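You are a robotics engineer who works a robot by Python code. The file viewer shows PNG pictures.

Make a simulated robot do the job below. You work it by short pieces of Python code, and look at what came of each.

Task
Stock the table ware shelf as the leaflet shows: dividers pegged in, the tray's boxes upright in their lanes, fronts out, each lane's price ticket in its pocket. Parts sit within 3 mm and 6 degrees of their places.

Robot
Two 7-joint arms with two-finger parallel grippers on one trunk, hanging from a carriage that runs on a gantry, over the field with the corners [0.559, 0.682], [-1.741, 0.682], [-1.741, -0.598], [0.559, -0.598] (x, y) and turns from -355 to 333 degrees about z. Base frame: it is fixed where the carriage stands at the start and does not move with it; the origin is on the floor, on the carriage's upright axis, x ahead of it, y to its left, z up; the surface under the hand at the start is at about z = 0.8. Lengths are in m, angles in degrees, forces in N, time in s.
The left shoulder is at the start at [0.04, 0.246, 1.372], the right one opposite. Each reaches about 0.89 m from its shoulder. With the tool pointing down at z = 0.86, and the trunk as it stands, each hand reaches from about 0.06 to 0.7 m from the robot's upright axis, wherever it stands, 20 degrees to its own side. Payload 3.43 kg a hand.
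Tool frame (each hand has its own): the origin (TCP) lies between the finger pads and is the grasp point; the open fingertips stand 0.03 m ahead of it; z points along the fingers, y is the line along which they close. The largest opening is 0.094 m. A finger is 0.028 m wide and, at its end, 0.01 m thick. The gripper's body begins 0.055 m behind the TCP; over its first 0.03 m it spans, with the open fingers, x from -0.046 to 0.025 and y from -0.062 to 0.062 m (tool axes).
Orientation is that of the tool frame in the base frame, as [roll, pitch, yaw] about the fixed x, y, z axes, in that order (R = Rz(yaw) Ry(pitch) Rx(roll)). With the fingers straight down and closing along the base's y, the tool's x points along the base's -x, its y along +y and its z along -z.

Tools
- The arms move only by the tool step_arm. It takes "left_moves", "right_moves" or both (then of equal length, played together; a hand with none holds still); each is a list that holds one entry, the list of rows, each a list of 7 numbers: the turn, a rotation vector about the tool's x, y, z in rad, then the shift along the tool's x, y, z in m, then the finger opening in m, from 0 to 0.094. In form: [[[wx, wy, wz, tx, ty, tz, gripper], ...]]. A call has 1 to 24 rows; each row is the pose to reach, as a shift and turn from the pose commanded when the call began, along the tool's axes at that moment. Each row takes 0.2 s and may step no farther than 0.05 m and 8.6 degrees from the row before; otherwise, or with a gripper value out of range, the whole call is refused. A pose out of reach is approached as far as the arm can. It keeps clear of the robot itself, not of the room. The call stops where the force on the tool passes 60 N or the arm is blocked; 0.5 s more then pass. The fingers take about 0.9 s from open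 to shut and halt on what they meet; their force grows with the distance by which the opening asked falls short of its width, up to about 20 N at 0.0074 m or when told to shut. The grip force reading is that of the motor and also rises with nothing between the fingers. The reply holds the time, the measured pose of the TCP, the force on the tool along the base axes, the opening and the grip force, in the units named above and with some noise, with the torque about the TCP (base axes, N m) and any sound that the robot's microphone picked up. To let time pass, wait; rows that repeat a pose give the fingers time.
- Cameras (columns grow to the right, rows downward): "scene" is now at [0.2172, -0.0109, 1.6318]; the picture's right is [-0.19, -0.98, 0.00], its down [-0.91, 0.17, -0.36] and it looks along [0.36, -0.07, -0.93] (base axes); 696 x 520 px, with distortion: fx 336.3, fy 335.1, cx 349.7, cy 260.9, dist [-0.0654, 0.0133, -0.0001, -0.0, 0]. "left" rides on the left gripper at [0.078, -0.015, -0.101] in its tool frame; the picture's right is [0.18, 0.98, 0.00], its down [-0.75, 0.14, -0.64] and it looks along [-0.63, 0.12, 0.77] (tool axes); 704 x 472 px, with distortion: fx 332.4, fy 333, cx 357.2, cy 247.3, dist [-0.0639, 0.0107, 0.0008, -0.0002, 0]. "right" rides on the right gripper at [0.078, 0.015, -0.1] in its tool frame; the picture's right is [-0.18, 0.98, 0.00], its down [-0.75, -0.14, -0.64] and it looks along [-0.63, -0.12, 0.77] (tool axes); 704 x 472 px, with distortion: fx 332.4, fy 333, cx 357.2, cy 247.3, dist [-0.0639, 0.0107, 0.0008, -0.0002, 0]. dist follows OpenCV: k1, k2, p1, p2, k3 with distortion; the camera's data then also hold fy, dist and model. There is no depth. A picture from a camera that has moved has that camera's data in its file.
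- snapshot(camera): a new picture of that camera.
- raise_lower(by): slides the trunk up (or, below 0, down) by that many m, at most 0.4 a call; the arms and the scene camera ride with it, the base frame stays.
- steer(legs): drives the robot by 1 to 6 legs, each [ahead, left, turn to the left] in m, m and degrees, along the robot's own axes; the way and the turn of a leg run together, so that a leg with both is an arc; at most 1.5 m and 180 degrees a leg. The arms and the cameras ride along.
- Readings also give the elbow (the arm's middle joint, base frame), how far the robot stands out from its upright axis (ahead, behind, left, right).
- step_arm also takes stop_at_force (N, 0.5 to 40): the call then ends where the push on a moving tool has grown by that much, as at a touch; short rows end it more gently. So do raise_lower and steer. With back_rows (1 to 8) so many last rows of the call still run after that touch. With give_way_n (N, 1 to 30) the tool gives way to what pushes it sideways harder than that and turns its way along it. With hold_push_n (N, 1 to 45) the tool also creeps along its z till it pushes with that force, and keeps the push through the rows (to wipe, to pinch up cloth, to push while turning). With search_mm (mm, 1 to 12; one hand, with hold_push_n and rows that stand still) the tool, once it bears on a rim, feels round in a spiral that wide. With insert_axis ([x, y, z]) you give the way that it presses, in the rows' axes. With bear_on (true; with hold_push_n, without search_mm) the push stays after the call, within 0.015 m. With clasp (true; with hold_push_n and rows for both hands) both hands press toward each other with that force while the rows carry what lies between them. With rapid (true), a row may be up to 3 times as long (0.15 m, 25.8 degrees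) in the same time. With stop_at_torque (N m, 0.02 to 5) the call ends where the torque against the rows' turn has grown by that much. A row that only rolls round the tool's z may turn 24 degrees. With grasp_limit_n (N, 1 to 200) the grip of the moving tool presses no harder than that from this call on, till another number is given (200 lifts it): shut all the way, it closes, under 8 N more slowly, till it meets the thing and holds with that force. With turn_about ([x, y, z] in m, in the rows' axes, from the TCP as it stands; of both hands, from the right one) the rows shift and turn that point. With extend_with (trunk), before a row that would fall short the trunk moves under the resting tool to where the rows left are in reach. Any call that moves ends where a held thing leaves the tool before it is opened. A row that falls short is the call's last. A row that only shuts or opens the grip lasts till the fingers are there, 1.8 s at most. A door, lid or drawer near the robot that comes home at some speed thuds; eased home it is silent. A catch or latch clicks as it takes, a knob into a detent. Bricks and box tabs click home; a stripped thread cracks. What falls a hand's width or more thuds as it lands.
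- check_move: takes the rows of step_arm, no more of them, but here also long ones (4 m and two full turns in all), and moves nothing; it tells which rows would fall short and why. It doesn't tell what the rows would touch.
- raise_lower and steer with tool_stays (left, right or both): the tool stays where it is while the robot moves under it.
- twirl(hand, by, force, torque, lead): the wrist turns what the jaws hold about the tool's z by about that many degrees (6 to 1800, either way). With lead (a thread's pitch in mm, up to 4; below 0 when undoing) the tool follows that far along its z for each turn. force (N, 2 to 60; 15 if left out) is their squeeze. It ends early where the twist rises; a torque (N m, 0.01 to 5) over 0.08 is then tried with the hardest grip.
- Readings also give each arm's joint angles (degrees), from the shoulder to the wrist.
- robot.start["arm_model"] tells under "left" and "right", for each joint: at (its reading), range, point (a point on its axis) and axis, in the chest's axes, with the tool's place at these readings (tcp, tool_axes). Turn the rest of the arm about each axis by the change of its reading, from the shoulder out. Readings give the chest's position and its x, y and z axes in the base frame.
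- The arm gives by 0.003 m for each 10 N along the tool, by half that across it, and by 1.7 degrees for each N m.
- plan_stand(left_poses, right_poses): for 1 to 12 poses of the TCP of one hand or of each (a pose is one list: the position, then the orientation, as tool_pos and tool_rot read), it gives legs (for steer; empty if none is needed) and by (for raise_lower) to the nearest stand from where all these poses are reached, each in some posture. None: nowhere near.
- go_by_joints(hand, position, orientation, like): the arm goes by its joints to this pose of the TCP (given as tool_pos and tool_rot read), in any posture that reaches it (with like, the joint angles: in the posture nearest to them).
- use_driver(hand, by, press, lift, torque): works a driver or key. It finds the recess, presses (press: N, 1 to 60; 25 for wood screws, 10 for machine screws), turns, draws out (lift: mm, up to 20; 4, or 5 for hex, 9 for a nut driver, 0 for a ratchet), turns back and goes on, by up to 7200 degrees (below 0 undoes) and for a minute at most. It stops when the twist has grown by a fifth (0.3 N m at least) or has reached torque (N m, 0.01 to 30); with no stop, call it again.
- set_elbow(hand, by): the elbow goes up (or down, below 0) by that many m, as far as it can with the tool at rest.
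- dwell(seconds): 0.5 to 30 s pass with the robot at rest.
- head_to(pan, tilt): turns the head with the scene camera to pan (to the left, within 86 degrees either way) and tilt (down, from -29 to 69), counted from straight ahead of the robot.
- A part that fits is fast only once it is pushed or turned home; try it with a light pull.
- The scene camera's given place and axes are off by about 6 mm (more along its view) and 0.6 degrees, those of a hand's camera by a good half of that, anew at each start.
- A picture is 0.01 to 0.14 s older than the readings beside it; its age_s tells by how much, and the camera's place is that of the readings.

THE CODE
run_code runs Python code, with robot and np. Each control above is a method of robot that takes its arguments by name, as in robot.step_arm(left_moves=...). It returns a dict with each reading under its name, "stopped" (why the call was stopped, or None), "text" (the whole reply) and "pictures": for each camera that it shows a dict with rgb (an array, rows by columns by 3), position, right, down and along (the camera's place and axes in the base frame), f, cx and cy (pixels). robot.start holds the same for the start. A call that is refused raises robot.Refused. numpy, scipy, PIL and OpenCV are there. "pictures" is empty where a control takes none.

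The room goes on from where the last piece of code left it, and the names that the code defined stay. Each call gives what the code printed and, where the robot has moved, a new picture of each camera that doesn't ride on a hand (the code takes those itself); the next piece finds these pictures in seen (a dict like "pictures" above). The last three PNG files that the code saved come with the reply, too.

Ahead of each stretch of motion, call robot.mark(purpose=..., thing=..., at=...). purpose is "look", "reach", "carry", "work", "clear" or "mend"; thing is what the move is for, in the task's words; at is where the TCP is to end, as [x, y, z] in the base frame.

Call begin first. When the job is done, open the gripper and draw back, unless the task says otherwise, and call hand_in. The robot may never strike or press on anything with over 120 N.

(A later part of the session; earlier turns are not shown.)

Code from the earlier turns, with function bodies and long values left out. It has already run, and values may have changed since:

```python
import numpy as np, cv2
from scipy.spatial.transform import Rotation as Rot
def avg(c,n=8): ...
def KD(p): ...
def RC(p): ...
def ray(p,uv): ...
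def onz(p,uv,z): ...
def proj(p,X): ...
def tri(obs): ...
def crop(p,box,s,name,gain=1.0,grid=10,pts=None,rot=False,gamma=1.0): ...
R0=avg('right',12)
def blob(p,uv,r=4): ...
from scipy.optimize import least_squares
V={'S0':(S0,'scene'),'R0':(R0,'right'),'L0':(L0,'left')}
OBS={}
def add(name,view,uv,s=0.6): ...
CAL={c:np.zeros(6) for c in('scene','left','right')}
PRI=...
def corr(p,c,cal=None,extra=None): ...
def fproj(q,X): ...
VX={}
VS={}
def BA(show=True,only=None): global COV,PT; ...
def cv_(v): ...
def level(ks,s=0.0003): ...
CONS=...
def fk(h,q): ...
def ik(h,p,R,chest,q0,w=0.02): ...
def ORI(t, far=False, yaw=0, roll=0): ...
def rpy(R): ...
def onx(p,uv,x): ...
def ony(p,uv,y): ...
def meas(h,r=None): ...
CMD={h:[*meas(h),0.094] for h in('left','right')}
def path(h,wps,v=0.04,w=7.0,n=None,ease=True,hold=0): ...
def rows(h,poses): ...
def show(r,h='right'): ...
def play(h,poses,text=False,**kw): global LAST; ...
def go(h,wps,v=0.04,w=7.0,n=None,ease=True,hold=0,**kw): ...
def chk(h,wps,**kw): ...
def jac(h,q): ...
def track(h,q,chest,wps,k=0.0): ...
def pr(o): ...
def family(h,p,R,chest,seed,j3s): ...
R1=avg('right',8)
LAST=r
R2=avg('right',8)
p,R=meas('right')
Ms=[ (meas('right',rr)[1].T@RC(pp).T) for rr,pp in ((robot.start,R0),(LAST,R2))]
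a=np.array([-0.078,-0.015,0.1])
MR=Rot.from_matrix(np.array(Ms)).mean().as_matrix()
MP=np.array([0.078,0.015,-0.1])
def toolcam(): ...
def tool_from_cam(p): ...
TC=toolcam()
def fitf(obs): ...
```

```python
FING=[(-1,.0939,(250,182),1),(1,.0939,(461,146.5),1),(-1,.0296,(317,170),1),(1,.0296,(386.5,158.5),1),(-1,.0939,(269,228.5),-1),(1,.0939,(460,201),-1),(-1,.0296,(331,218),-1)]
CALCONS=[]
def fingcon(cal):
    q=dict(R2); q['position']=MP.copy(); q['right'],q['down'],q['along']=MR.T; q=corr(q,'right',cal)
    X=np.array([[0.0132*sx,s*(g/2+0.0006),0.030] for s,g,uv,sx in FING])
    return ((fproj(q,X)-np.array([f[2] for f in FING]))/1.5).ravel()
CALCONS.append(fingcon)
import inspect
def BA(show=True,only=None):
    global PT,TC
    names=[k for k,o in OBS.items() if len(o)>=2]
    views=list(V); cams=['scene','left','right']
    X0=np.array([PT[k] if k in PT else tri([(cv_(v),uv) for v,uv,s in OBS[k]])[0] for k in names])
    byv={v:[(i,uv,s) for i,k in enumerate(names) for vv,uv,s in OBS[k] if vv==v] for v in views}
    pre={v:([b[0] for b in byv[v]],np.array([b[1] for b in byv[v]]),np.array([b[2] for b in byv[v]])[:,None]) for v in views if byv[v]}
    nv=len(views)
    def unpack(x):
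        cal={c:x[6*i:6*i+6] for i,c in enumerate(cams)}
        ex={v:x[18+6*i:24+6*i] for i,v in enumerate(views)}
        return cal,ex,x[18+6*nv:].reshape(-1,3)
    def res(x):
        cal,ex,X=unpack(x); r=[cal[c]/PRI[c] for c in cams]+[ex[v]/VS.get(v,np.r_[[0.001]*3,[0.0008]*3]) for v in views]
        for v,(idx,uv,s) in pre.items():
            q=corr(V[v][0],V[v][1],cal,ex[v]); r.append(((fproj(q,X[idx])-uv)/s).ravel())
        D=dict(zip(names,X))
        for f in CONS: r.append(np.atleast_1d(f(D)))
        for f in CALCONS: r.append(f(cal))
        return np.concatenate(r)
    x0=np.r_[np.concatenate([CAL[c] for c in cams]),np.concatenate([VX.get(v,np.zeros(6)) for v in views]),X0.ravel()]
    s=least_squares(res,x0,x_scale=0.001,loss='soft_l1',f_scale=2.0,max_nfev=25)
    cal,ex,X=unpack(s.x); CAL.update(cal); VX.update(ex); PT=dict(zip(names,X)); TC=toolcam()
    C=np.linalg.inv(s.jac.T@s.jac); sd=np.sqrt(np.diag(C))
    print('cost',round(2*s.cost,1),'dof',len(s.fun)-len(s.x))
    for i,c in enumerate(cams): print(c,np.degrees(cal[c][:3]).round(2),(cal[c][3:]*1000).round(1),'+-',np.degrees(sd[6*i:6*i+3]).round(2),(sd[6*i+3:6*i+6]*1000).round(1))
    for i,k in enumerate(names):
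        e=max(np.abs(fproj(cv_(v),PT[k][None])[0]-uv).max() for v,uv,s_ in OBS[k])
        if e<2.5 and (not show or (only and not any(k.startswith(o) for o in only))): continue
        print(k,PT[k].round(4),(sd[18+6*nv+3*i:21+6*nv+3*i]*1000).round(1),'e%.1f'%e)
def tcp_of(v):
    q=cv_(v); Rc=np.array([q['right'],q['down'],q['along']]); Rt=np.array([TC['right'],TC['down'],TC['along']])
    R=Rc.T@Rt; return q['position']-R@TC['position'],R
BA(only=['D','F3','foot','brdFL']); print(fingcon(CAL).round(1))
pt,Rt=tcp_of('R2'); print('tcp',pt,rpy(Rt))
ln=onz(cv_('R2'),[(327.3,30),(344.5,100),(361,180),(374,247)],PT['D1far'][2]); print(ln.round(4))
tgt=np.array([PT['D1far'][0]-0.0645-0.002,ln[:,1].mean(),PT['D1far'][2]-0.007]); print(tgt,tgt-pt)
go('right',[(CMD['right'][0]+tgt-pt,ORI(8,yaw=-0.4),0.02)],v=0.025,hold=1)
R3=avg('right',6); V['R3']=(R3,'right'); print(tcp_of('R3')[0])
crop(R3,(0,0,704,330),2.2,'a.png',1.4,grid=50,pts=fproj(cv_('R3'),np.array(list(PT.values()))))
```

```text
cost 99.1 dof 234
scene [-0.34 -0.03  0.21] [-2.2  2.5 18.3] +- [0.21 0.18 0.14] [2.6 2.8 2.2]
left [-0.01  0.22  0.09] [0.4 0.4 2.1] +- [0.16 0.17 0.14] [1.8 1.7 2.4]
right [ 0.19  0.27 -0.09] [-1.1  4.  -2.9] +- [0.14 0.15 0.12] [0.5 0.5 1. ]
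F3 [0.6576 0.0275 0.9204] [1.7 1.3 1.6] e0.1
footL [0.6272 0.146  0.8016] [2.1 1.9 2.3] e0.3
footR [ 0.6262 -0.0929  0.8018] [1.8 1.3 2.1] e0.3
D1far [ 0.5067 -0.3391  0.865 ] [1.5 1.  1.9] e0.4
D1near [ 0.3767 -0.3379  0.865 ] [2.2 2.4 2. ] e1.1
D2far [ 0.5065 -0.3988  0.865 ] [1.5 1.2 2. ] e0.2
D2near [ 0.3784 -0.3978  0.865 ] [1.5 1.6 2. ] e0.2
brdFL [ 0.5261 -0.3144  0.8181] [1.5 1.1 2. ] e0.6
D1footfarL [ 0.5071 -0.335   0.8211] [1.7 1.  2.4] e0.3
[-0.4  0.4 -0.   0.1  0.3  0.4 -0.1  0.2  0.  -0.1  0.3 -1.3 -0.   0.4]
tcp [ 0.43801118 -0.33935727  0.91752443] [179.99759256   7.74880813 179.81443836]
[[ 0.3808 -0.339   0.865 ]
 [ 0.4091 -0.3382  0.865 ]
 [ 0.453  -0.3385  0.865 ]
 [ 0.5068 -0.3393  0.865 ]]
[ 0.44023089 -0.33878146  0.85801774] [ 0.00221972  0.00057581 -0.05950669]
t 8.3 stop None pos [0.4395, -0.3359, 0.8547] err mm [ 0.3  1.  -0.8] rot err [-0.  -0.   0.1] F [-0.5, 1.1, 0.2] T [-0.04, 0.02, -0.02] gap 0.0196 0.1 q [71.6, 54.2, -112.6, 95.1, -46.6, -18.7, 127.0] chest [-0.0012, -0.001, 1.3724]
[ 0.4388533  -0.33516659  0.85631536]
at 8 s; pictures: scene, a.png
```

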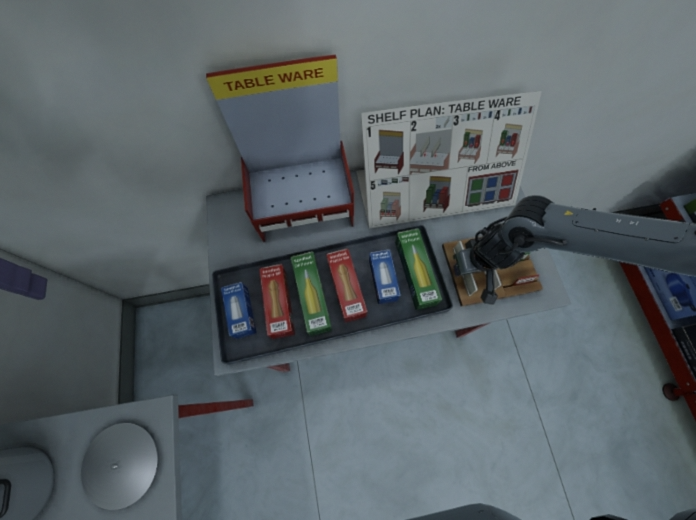

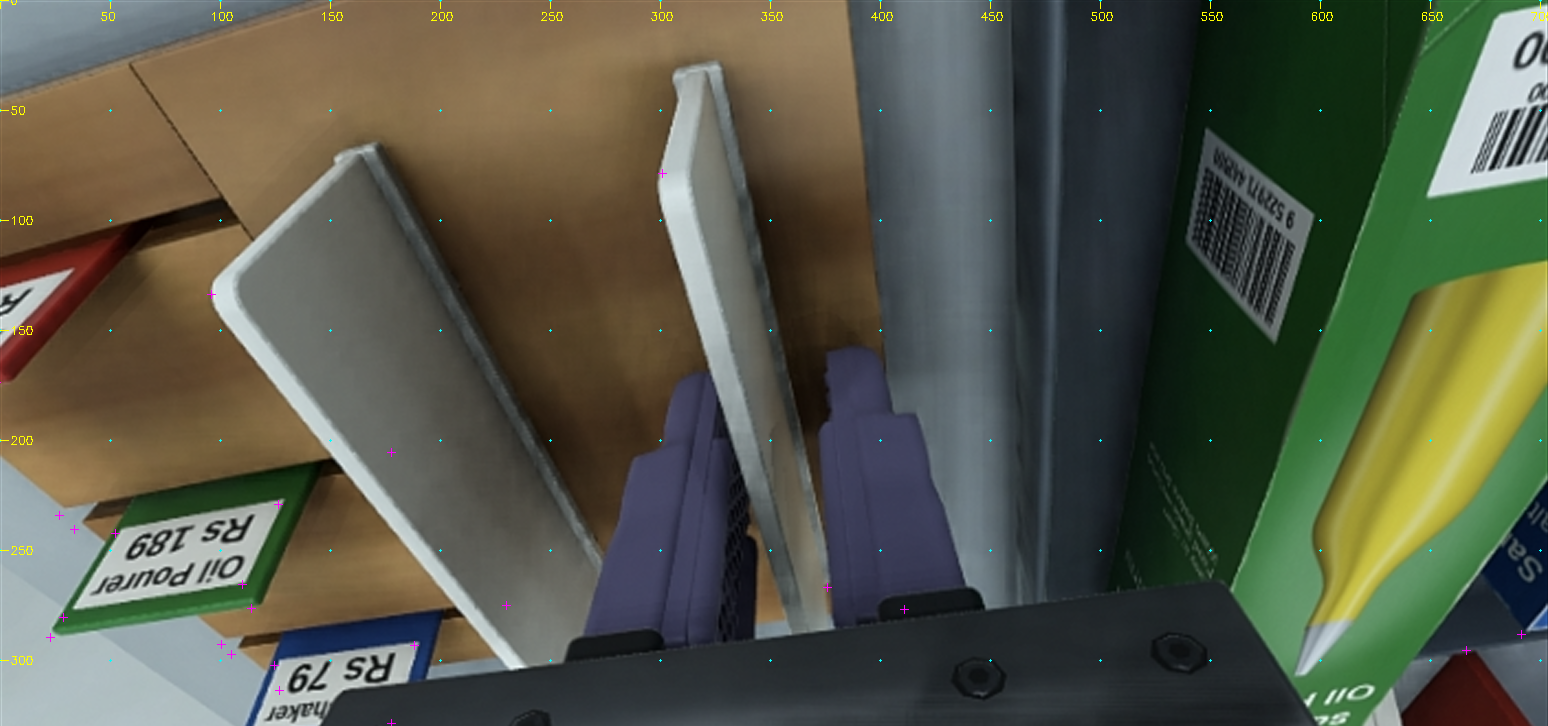

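```python
def edges_row(p,v,u0,u1):
    g=p['rgb'][v,u0:u1].astype(float); return g
crop(R3,(280,15,400,300),5,'a.png',1.4)
crop(R3,(0,190,215,330),7,'b.png',1.4)
```

```text
at 8 s; pictures: a.png, b.png
```

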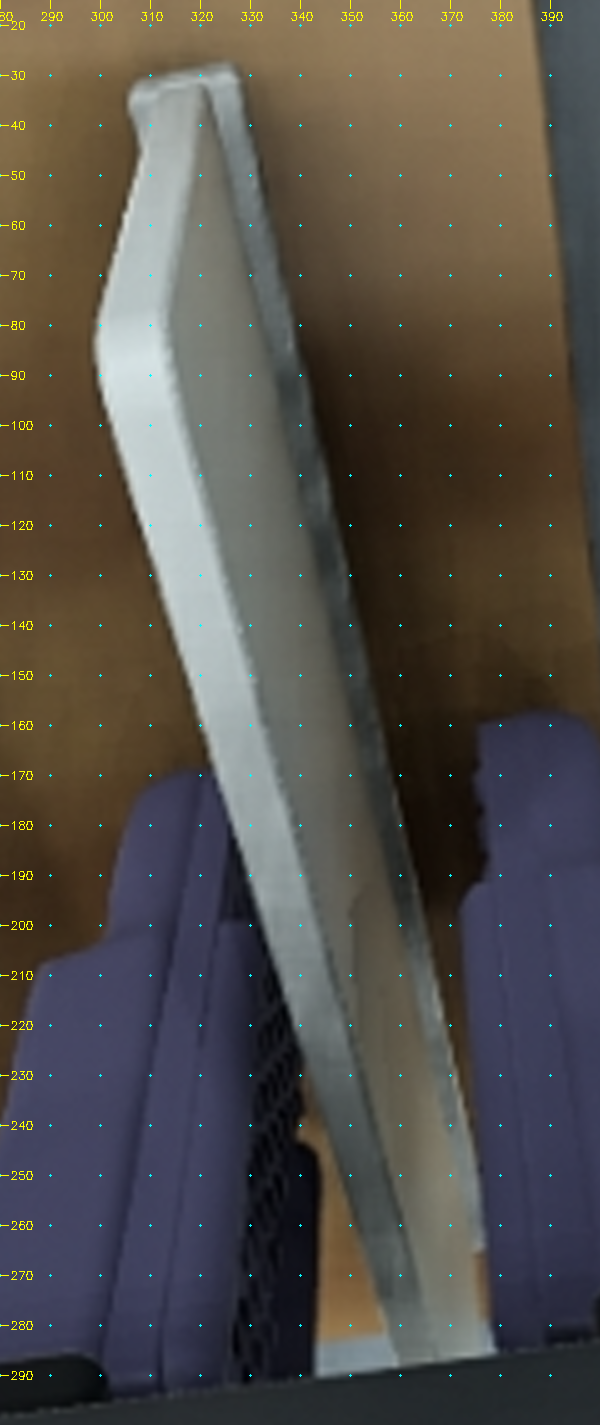

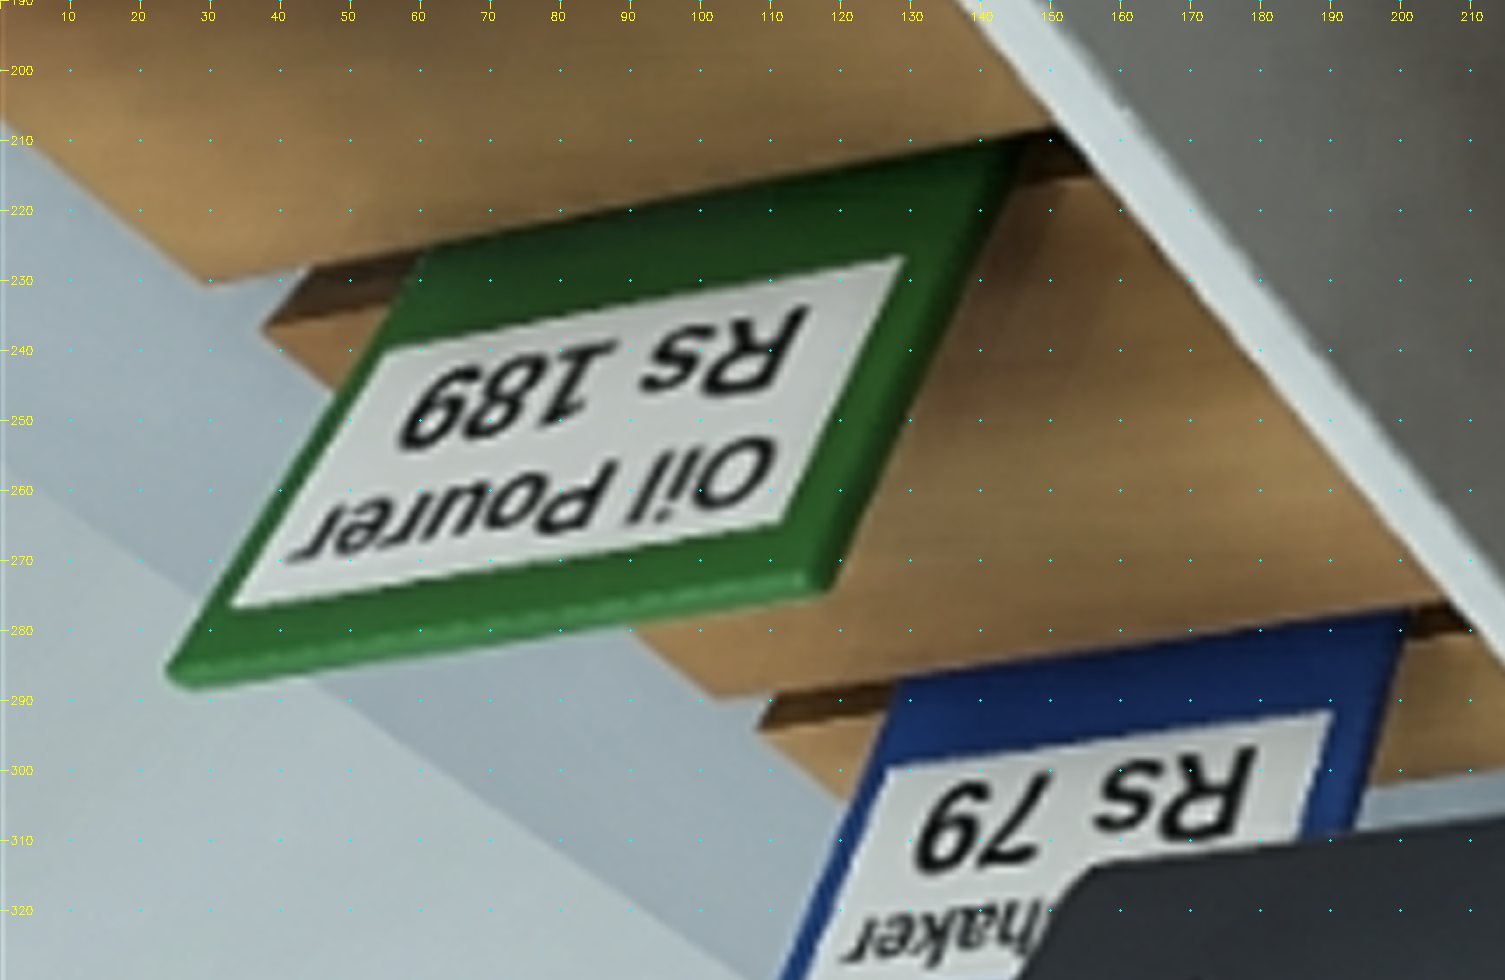

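```python
for k,uv in {'lgTL':(111.3,264.6),'lgTR':(32.5,277),'lgBL':(129.5,226.5),'lgBR':(55,240.3),'lbBL':(190.5,291.3),'lbBR':(126.7,299.7),'slotgN':(29,231.2),'slotgF':(37,237),'slotbN':(102.4,290),'slotbF':(107.8,294.3),'tgL':(117.5,273),'tgR':(24.5,286.7),'D1footfarL':(377,264.8)}.items(): add(k,'R3',uv,0.6)
BA(only=['D','F3','l','brdFL'])
pt,Rt=tcp_of('R3'); print('tcp',pt,rpy(Rt),VX['R3'][3:]*1000)
ln=onz(cv_('R3'),[(301,100),(315.8,100),(316.5,150),(330,150),(332.3,200),(344.3,200),(354.8,270),(364,270)],PT['D1far'][2]); print(ln.round(4))
print('foot',onz(cv_('R3'),[(305.5,34),(327.5,29.8)],PT['D1footfarL'][2]).round(4))
```

```text
cost 111.4 dof 260
scene [-0.35 -0.06  0.21] [-2.5  2.7 18.1] +- [0.21 0.17 0.14] [2.6 2.9 2.2]
left [-0.02  0.25  0.1 ] [1.1 0.4 2.1] +- [0.15 0.17 0.14] [1.8 1.6 2.4]
right [ 0.2   0.28 -0.08] [-1.1  4.  -2.9] +- [0.13 0.14 0.12] [0.5 0.5 1. ]
F3 [0.658  0.0282 0.9197] [1.5 1.2 1.4] e0.1
D1far [ 0.507  -0.3388  0.864 ] [1.4 0.8 1.7] e0.3
D1near [ 0.3767 -0.3376  0.864 ] [2.2 2.3 1.7] e1.2
D2far [ 0.5067 -0.3986  0.864 ] [1.3 1.  1.7] e0.2
D2near [ 0.3784 -0.3976  0.864 ] [1.4 1.5 1.7] e0.2
brdFL [ 0.5268 -0.3141  0.8162] [1.3 0.9 1.5] e0.6
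lgTL [ 0.4466 -0.4592  0.8469] [1.2 1.2 1.5] e0.5
lgTR [ 0.4451 -0.5057  0.8485] [1.1 1.3 1.5] e0.4
lgBL [ 0.4432 -0.4577  0.8241] [1.2 1.2 1.7] e0.2
lgBR [ 0.4419 -0.5039  0.8258] [1.2 1.5 1.6] e0.4
lbTL [ 0.5048 -0.4576  0.8489] [1.8 1.5 2.1] e0.4
lbTR [ 0.5055 -0.5064  0.8482] [1.7 1.8 2. ] e0.3
lbBL [ 0.5029 -0.4574  0.8245] [1.5 1.3 1.7] e0.3
lbBR [ 0.5019 -0.5048  0.8253] [1.5 1.5 1.7] e0.2
D1footfarL [ 0.5072 -0.3347  0.8202] [1.3 0.7 1.6] e0.3
tcp [ 0.43894325 -0.33566658  0.85690461] [-179.91696156    7.93080791  179.72129416] [-0.4414165   0.53196115 -0.27109767]
[[ 0.3826 -0.3403  0.864 ]
 [ 0.3834 -0.3365  0.864 ]
 [ 0.3977 -0.3403  0.864 ]
 [ 0.3985 -0.3364  0.864 ]
 [ 0.4169 -0.3402  0.864 ]
 [ 0.4177 -0.3363  0.864 ]
 [ 0.455  -0.3398  0.864 ]
 [ 0.4559 -0.3361  0.864 ]]
foot [[ 0.3779 -0.3415  0.8202]
 [ 0.3782 -0.3337  0.8202]]
at 8 s; pictures: none, as the robot has not moved
```

```python
p=CMD['right'][0]+np.array([0.0012,-0.0023,0]); R=CMD['right'][1]
play('right',[(p,R,0.016),(p,R,0.010),(p,R,0.0),(p,R,0.0),(p,R,0.0)],text=True)
R4=avg('right',6); V['R4']=(R4,'right'); print(tcp_of('R4')[0])
crop(R4,(0,0,704,330),2.2,'a.png',1.4,grid=50)
```

```text
t 9.6 stop None pos [0.4401, -0.3383, 0.8551] err mm [-0.3  0.9 -0.4] rot err [-0.  -0.   0.1] F [0.8, 0.3, 0.5] T [-0.01, 0.02, -0.01] gap 0.0077 19.9 q [71.6, 54.5, -112.5, 94.9, -46.6, -18.5, 126.6] chest [-0.0012, -0.001, 1.3724]
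time: 9.6
left_tool_pos: [0.4054, 0.4113, 1.2515]
left_tool_rot: [-179.9, 0.1, 180.0]
left_force: [0.1, -0.8, 0.0]
left_mean force: [-0.07, 0.25, 0.44]
left_ft_torque: [0.01, 0.01, 0.02]
left_finger_gap: 0.094
left_grasp_force: 0.1
left_joint angles: [-15.7, 129.5, 16.3, 115.6, -68.5, 32.0, 133.2]
left_elbow: [0.1278, 0.4992, 1.5774]
right_tool_pos: [0.4401, -0.3383, 0.8551]
right_tool_rot: [-180.0, 8.0, 179.7]
right_force: [0.8, 0.3, 0.5]
right_mean force: [0.15, 0.0, 0.19]
right_ft_torque: [-0.01, 0.02, -0.01]
right_finger_gap: 0.0077
right_grasp_force: 19.9
right_joint angles: [71.6, 54.5, -112.5, 94.9, -46.6, -18.5, 126.6]
right_elbow: [0.2471, -0.5056, 1.2905]
right joints allow a turn about the tool's z of: [50.0, -310.0]
trunk travel left (down, up): [-0.525, 0.256]
robot x, y, heading: [-0.0015, -0.0004, -0.1]
stands out: [0.478, 0.094, 0.586, 0.584]
chest position: [-0.0012, -0.001, 1.3724]
chest axes: [[1.0, 0.0, 0.0], [0.0, 1.0, 0.0], [0.0, 0.0, 1.0]]
head pan, tilt: [-10.8, 68.6]
[ 0.43972551 -0.33905671  0.85640576]
at 10 s; pictures: scene, a.png
```

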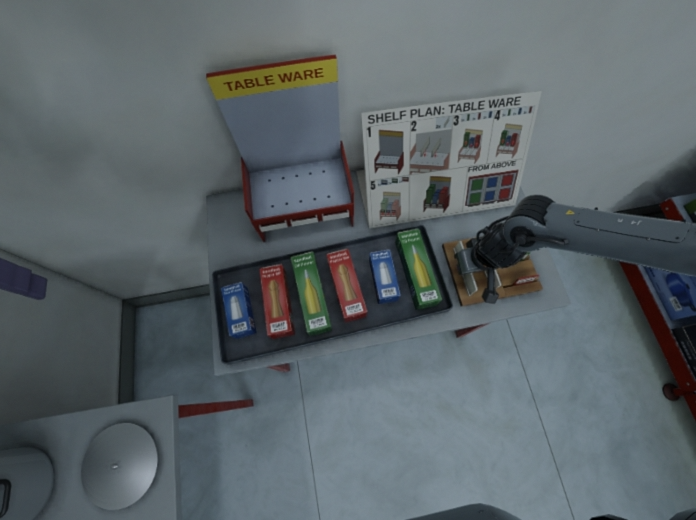

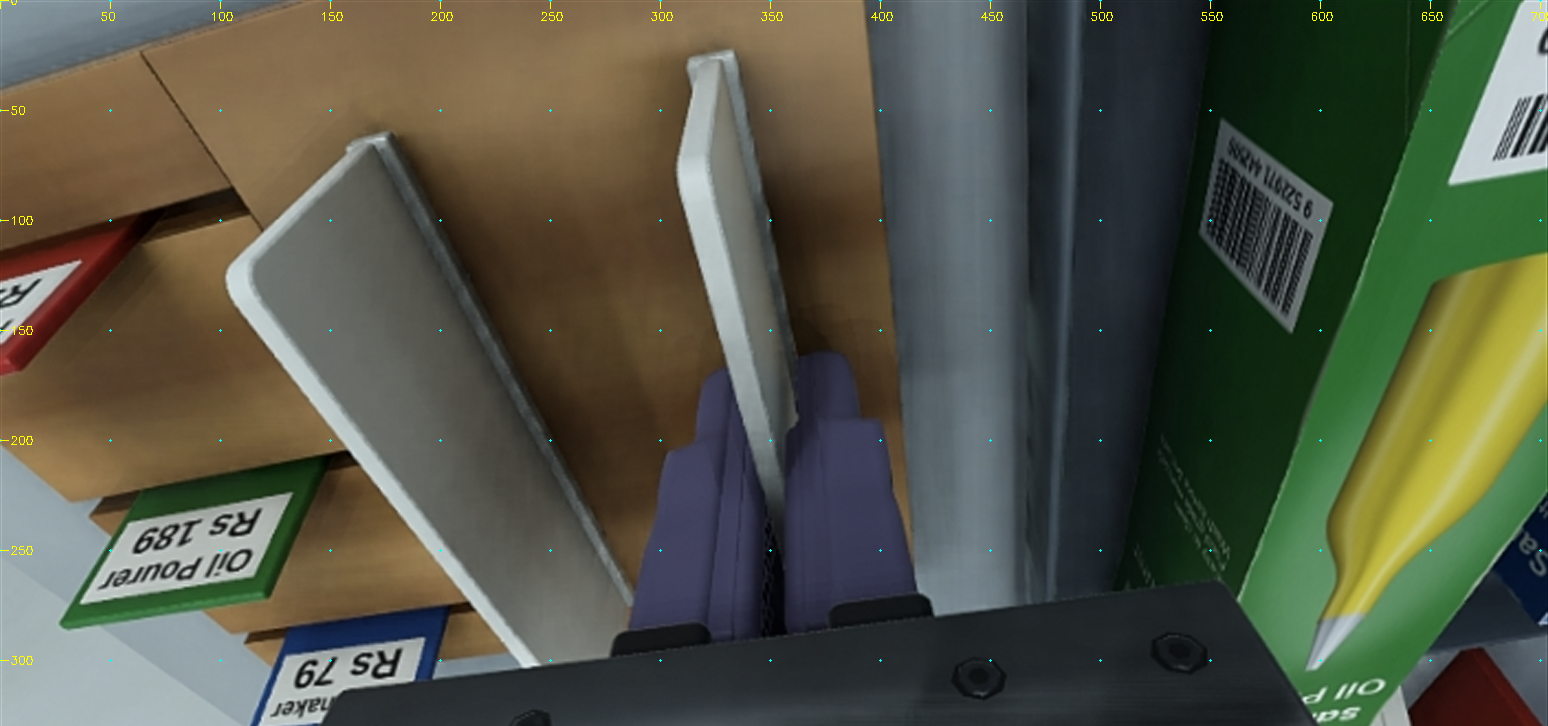

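```python
robot.mark(purpose='carry',thing='first divider',at=[0.695,0.061,0.96])
p=CMD['right'][0]
go('right',[(p+[0,0,0.03],None,0.0)],v=0.01,stop_at_force=20)
R5=avg('right',6); V['R5']=(R5,'right'); print(tcp_of('R5')[0])
crop(R5,(0,0,704,330),2.2,'a.png',1.4,grid=50)
crop(R5,(280,0,400,200),7,'b.png',1.6)
S5=avg('scene',6); crop(S5,(430,215,560,320),10,'c.png',1.5)
```

```text
t 11.4 stop None pos [0.4398, -0.3384, 0.8862] err mm [-0.6  0.8  0.7] rot err [-0.  -0.   0.1] F [-0.6, 0.3, -0.7] T [-0.01, 0.01, 0.01] gap 0.0077 19.9 q [74.4, 57.0, -110.8, 99.2, -51.1, -18.7, 128.4] chest [-0.0012, -0.001, 1.3724]
[ 0.44108499 -0.33789412  0.88739171]
at 11 s; pictures: scene, a.png, b.png, c.png
```

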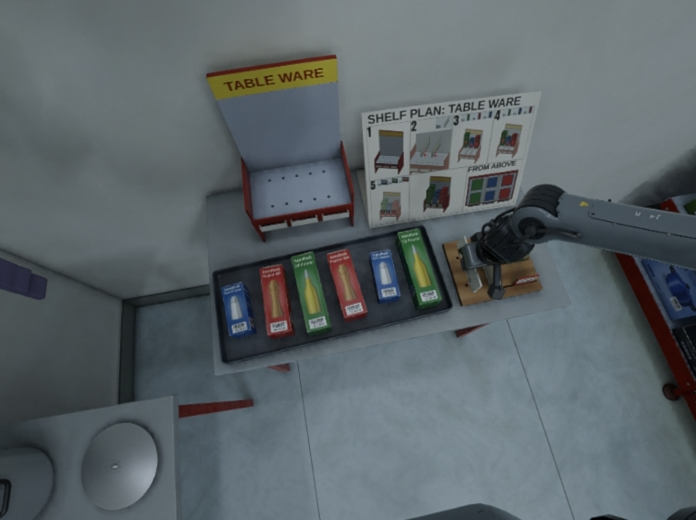

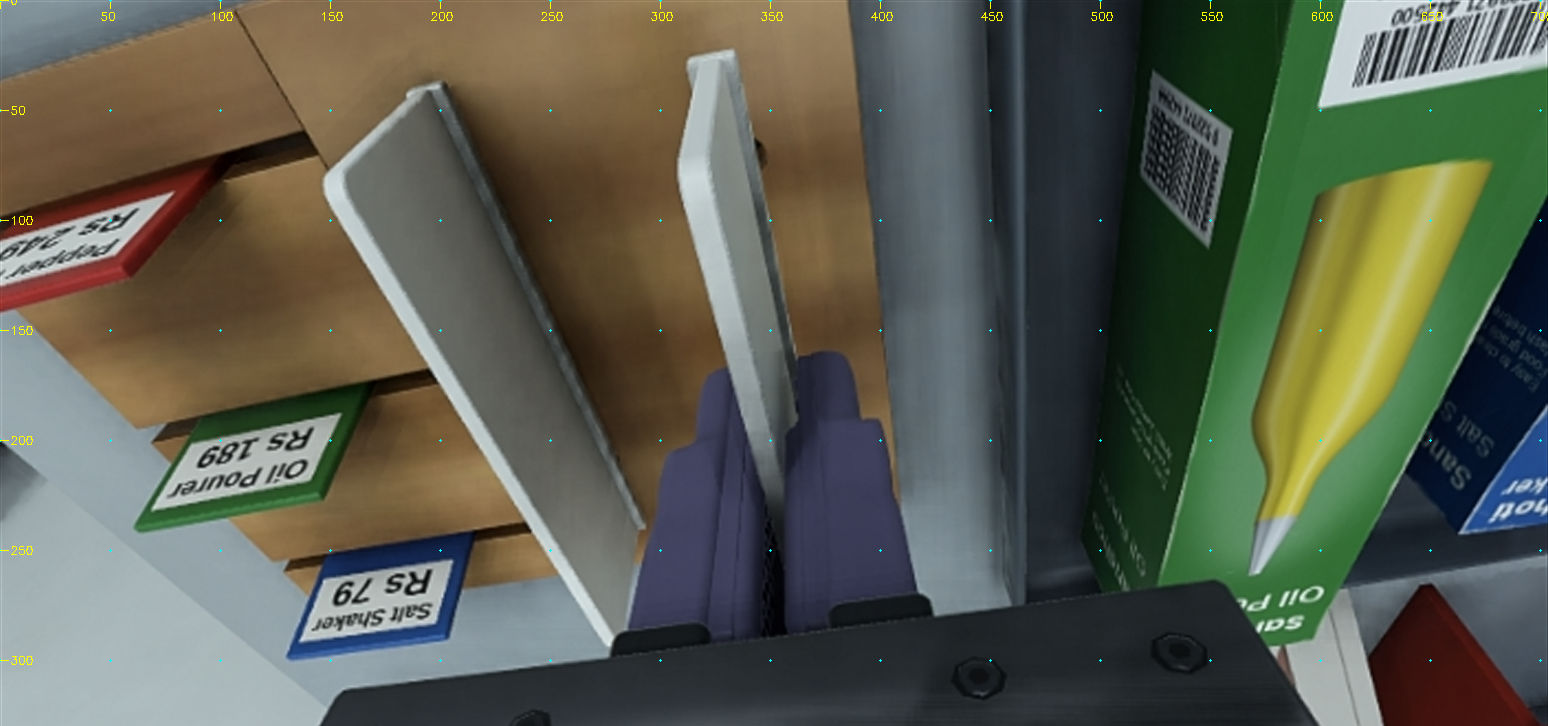

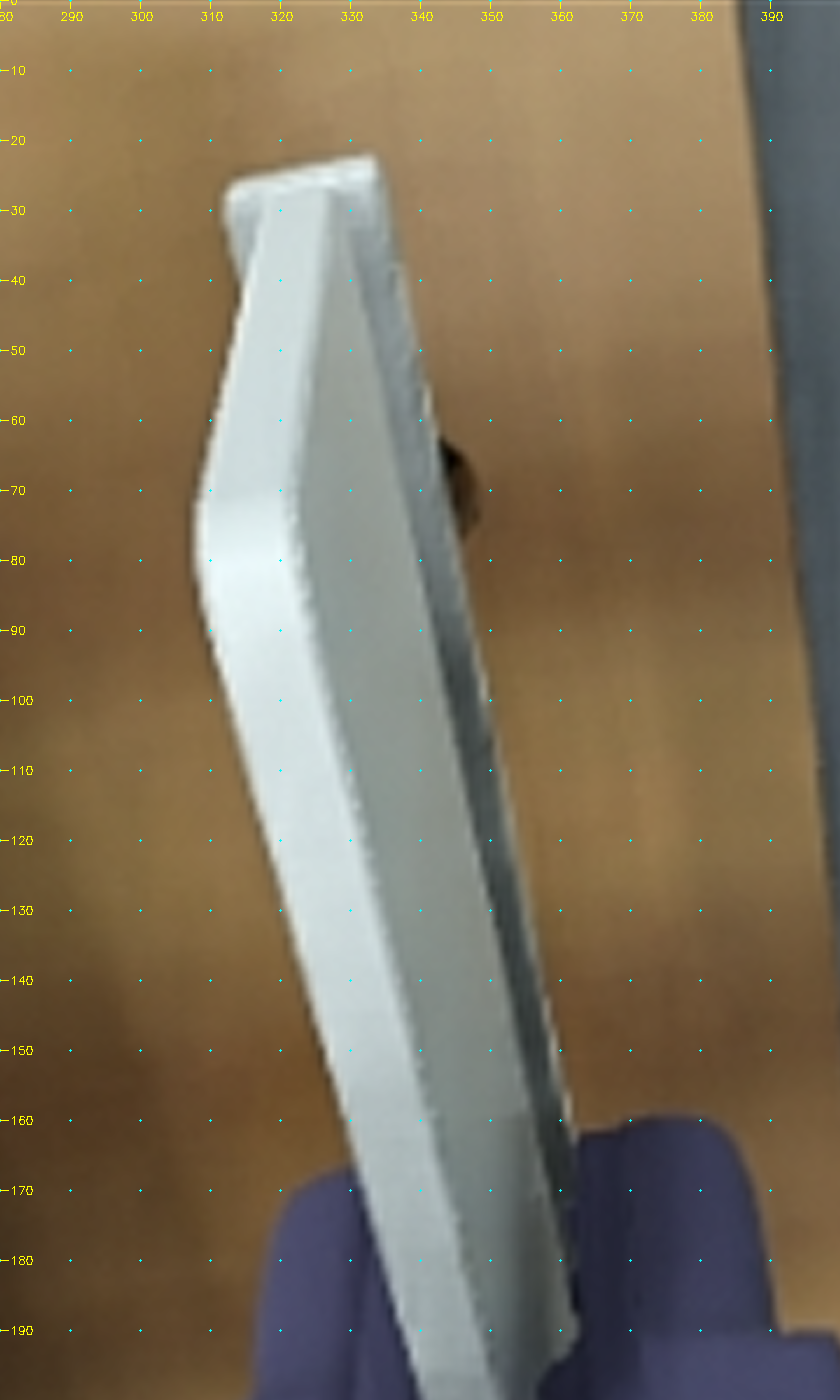

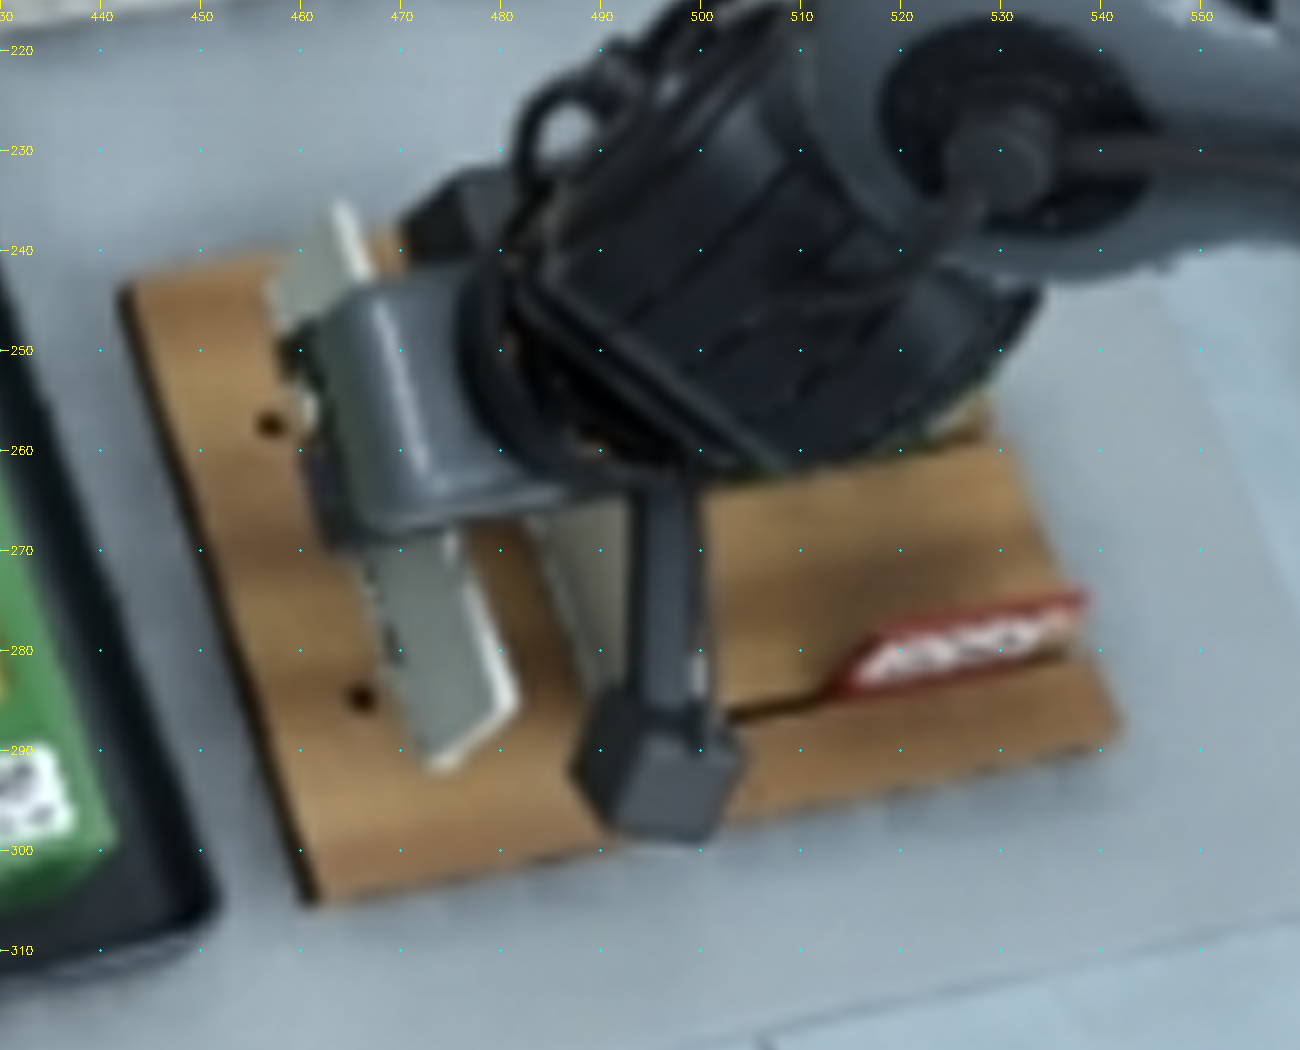

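```python
V['S5']=(S5,'scene')
for k,uv in {'lgTL':(142.5,217),'lgTR':(70.5,229)}.items(): pass
hb=[blob(S5,(457,257.5),3),blob(S5,(466,284.8),3)]
print('board holes',onz(cv_('S5'),hb,PT['brdFL'][2]).round(4),'ref',onz(cv_('S5'),[(443,243.6),(542.1,289)],PT['brdFL'][2]).round(4),PT['brdFL'],PT['brdNR'])
print('hole R5',onz(cv_('R5'),[(341.5,71),(348.8,72),(343,62.5)],PT['brdFL'][2]).round(4))
print('leaflet top',ony(cv_('S0'),[(541,90.8)],-0.557), ony(cv_('S0'),[(361.5,112.3)],-0.137))
wp=[((0.435,-0.33,0.96),None,0.0),((0.42,-0.29,1.07),None,0.0)]
chk('right',wp)
go('right',wp,hold=1)
R6=avg('right',8); V['R6']=(R6,'right')
crop(R6,(0,0,704,330),2.2,'a.png',1.4,grid=50)
```

```text
board holes [[ 0.4742 -0.3444  0.8162]
 [ 0.4055 -0.3383  0.8162]] ref [[ 0.5246 -0.3137  0.8162]
 [ 0.3565 -0.5256  0.8162]] [ 0.52680335 -0.31410732  0.81615575] [ 0.35755872 -0.52652266  0.81614036]
hole R5 [[ 0.4065 -0.337   0.8162]
 [ 0.4076 -0.3337  0.8162]
 [ 0.4029 -0.3355  0.8162]]
leaflet top [[ 0.75720422 -0.557       1.06104956]] [[ 0.75583887 -0.137       1.06922665]]
7 every row is in reach
t 13.1 stop None pos [0.4185, -0.2909, 1.0704] err mm [-1.5 -0.9  0.4] rot err [-0.  -0.   0.1] F [0.3, 1.3, -0.7] T [0.03, 0.0, 0.01] gap 0.0077 20.0 q [95.8, 60.8, -104.2, 122.5, -77.1, -9.6, 151.1] chest [0.001, -0.0003, 1.3701]
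at 13 s; pictures: scene, a.png
```

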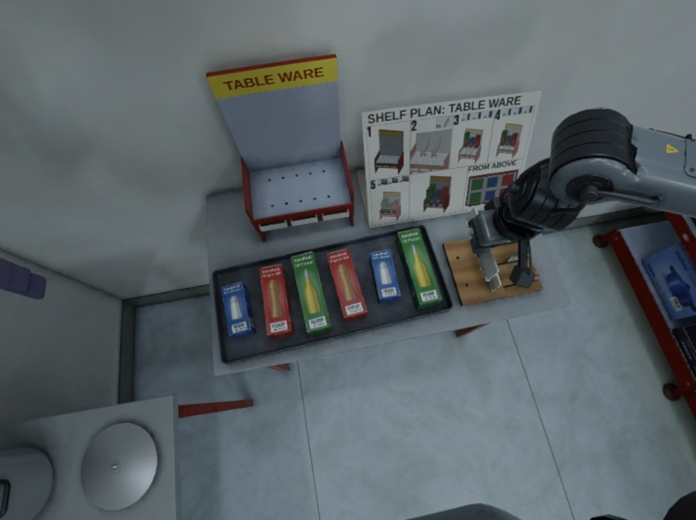

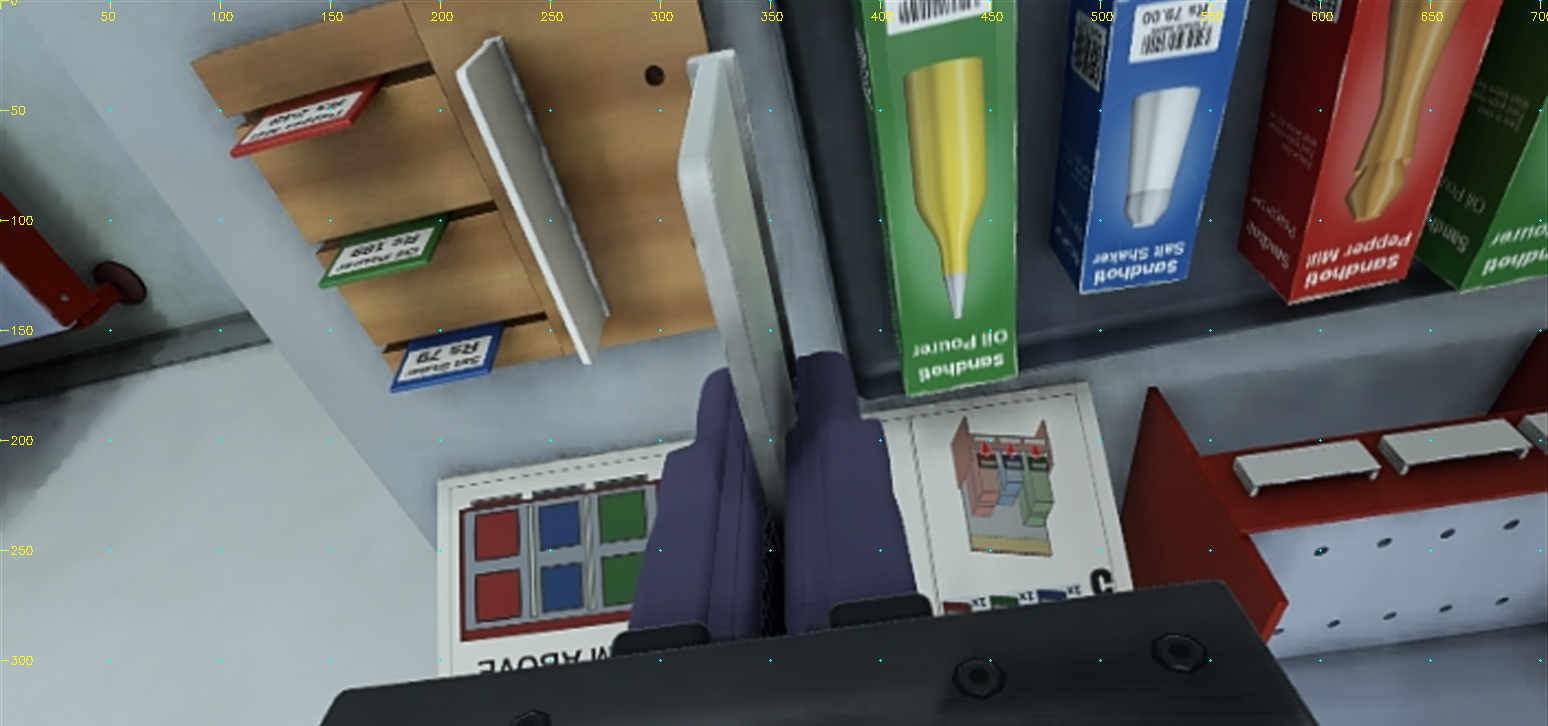

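```python
S6=avg('scene',8); V['S6']=(S6,'scene')
PP=fproj(cv_('R6'),np.array(list(PT.values())))
crop(R6,(520,160,704,310),8,'a.png',1.5,pts=PP)
crop(R6,(80,0,330,190),6,'b.png',1.4,pts=PP)
crop(R6,(190,195,320,310),11,'c.png',1.4)
hb=[blob(S6,(457,257.5),3),blob(S6,(466,284.8),3)]; print(hb)
print('board holes',onz(cv_('S6'),hb,PT['brdFL'][2]).round(4), onz(cv_('R6'),[blob(R6,(297.5,34),8)],PT['brdFL'][2]))
```

```text
[(np.float64(457.3766035748273), np.float64(257.5994661030491)), (np.float64(466.2101452477944), np.float64(284.5618187180116))]
board holes [[ 0.4793 -0.3383  0.8162]
 [ 0.4055 -0.3383  0.8162]] [[ 0.40506998 -0.3385687   0.81615575]]
at 13 s; pictures: a.png, b.png, c.png
```

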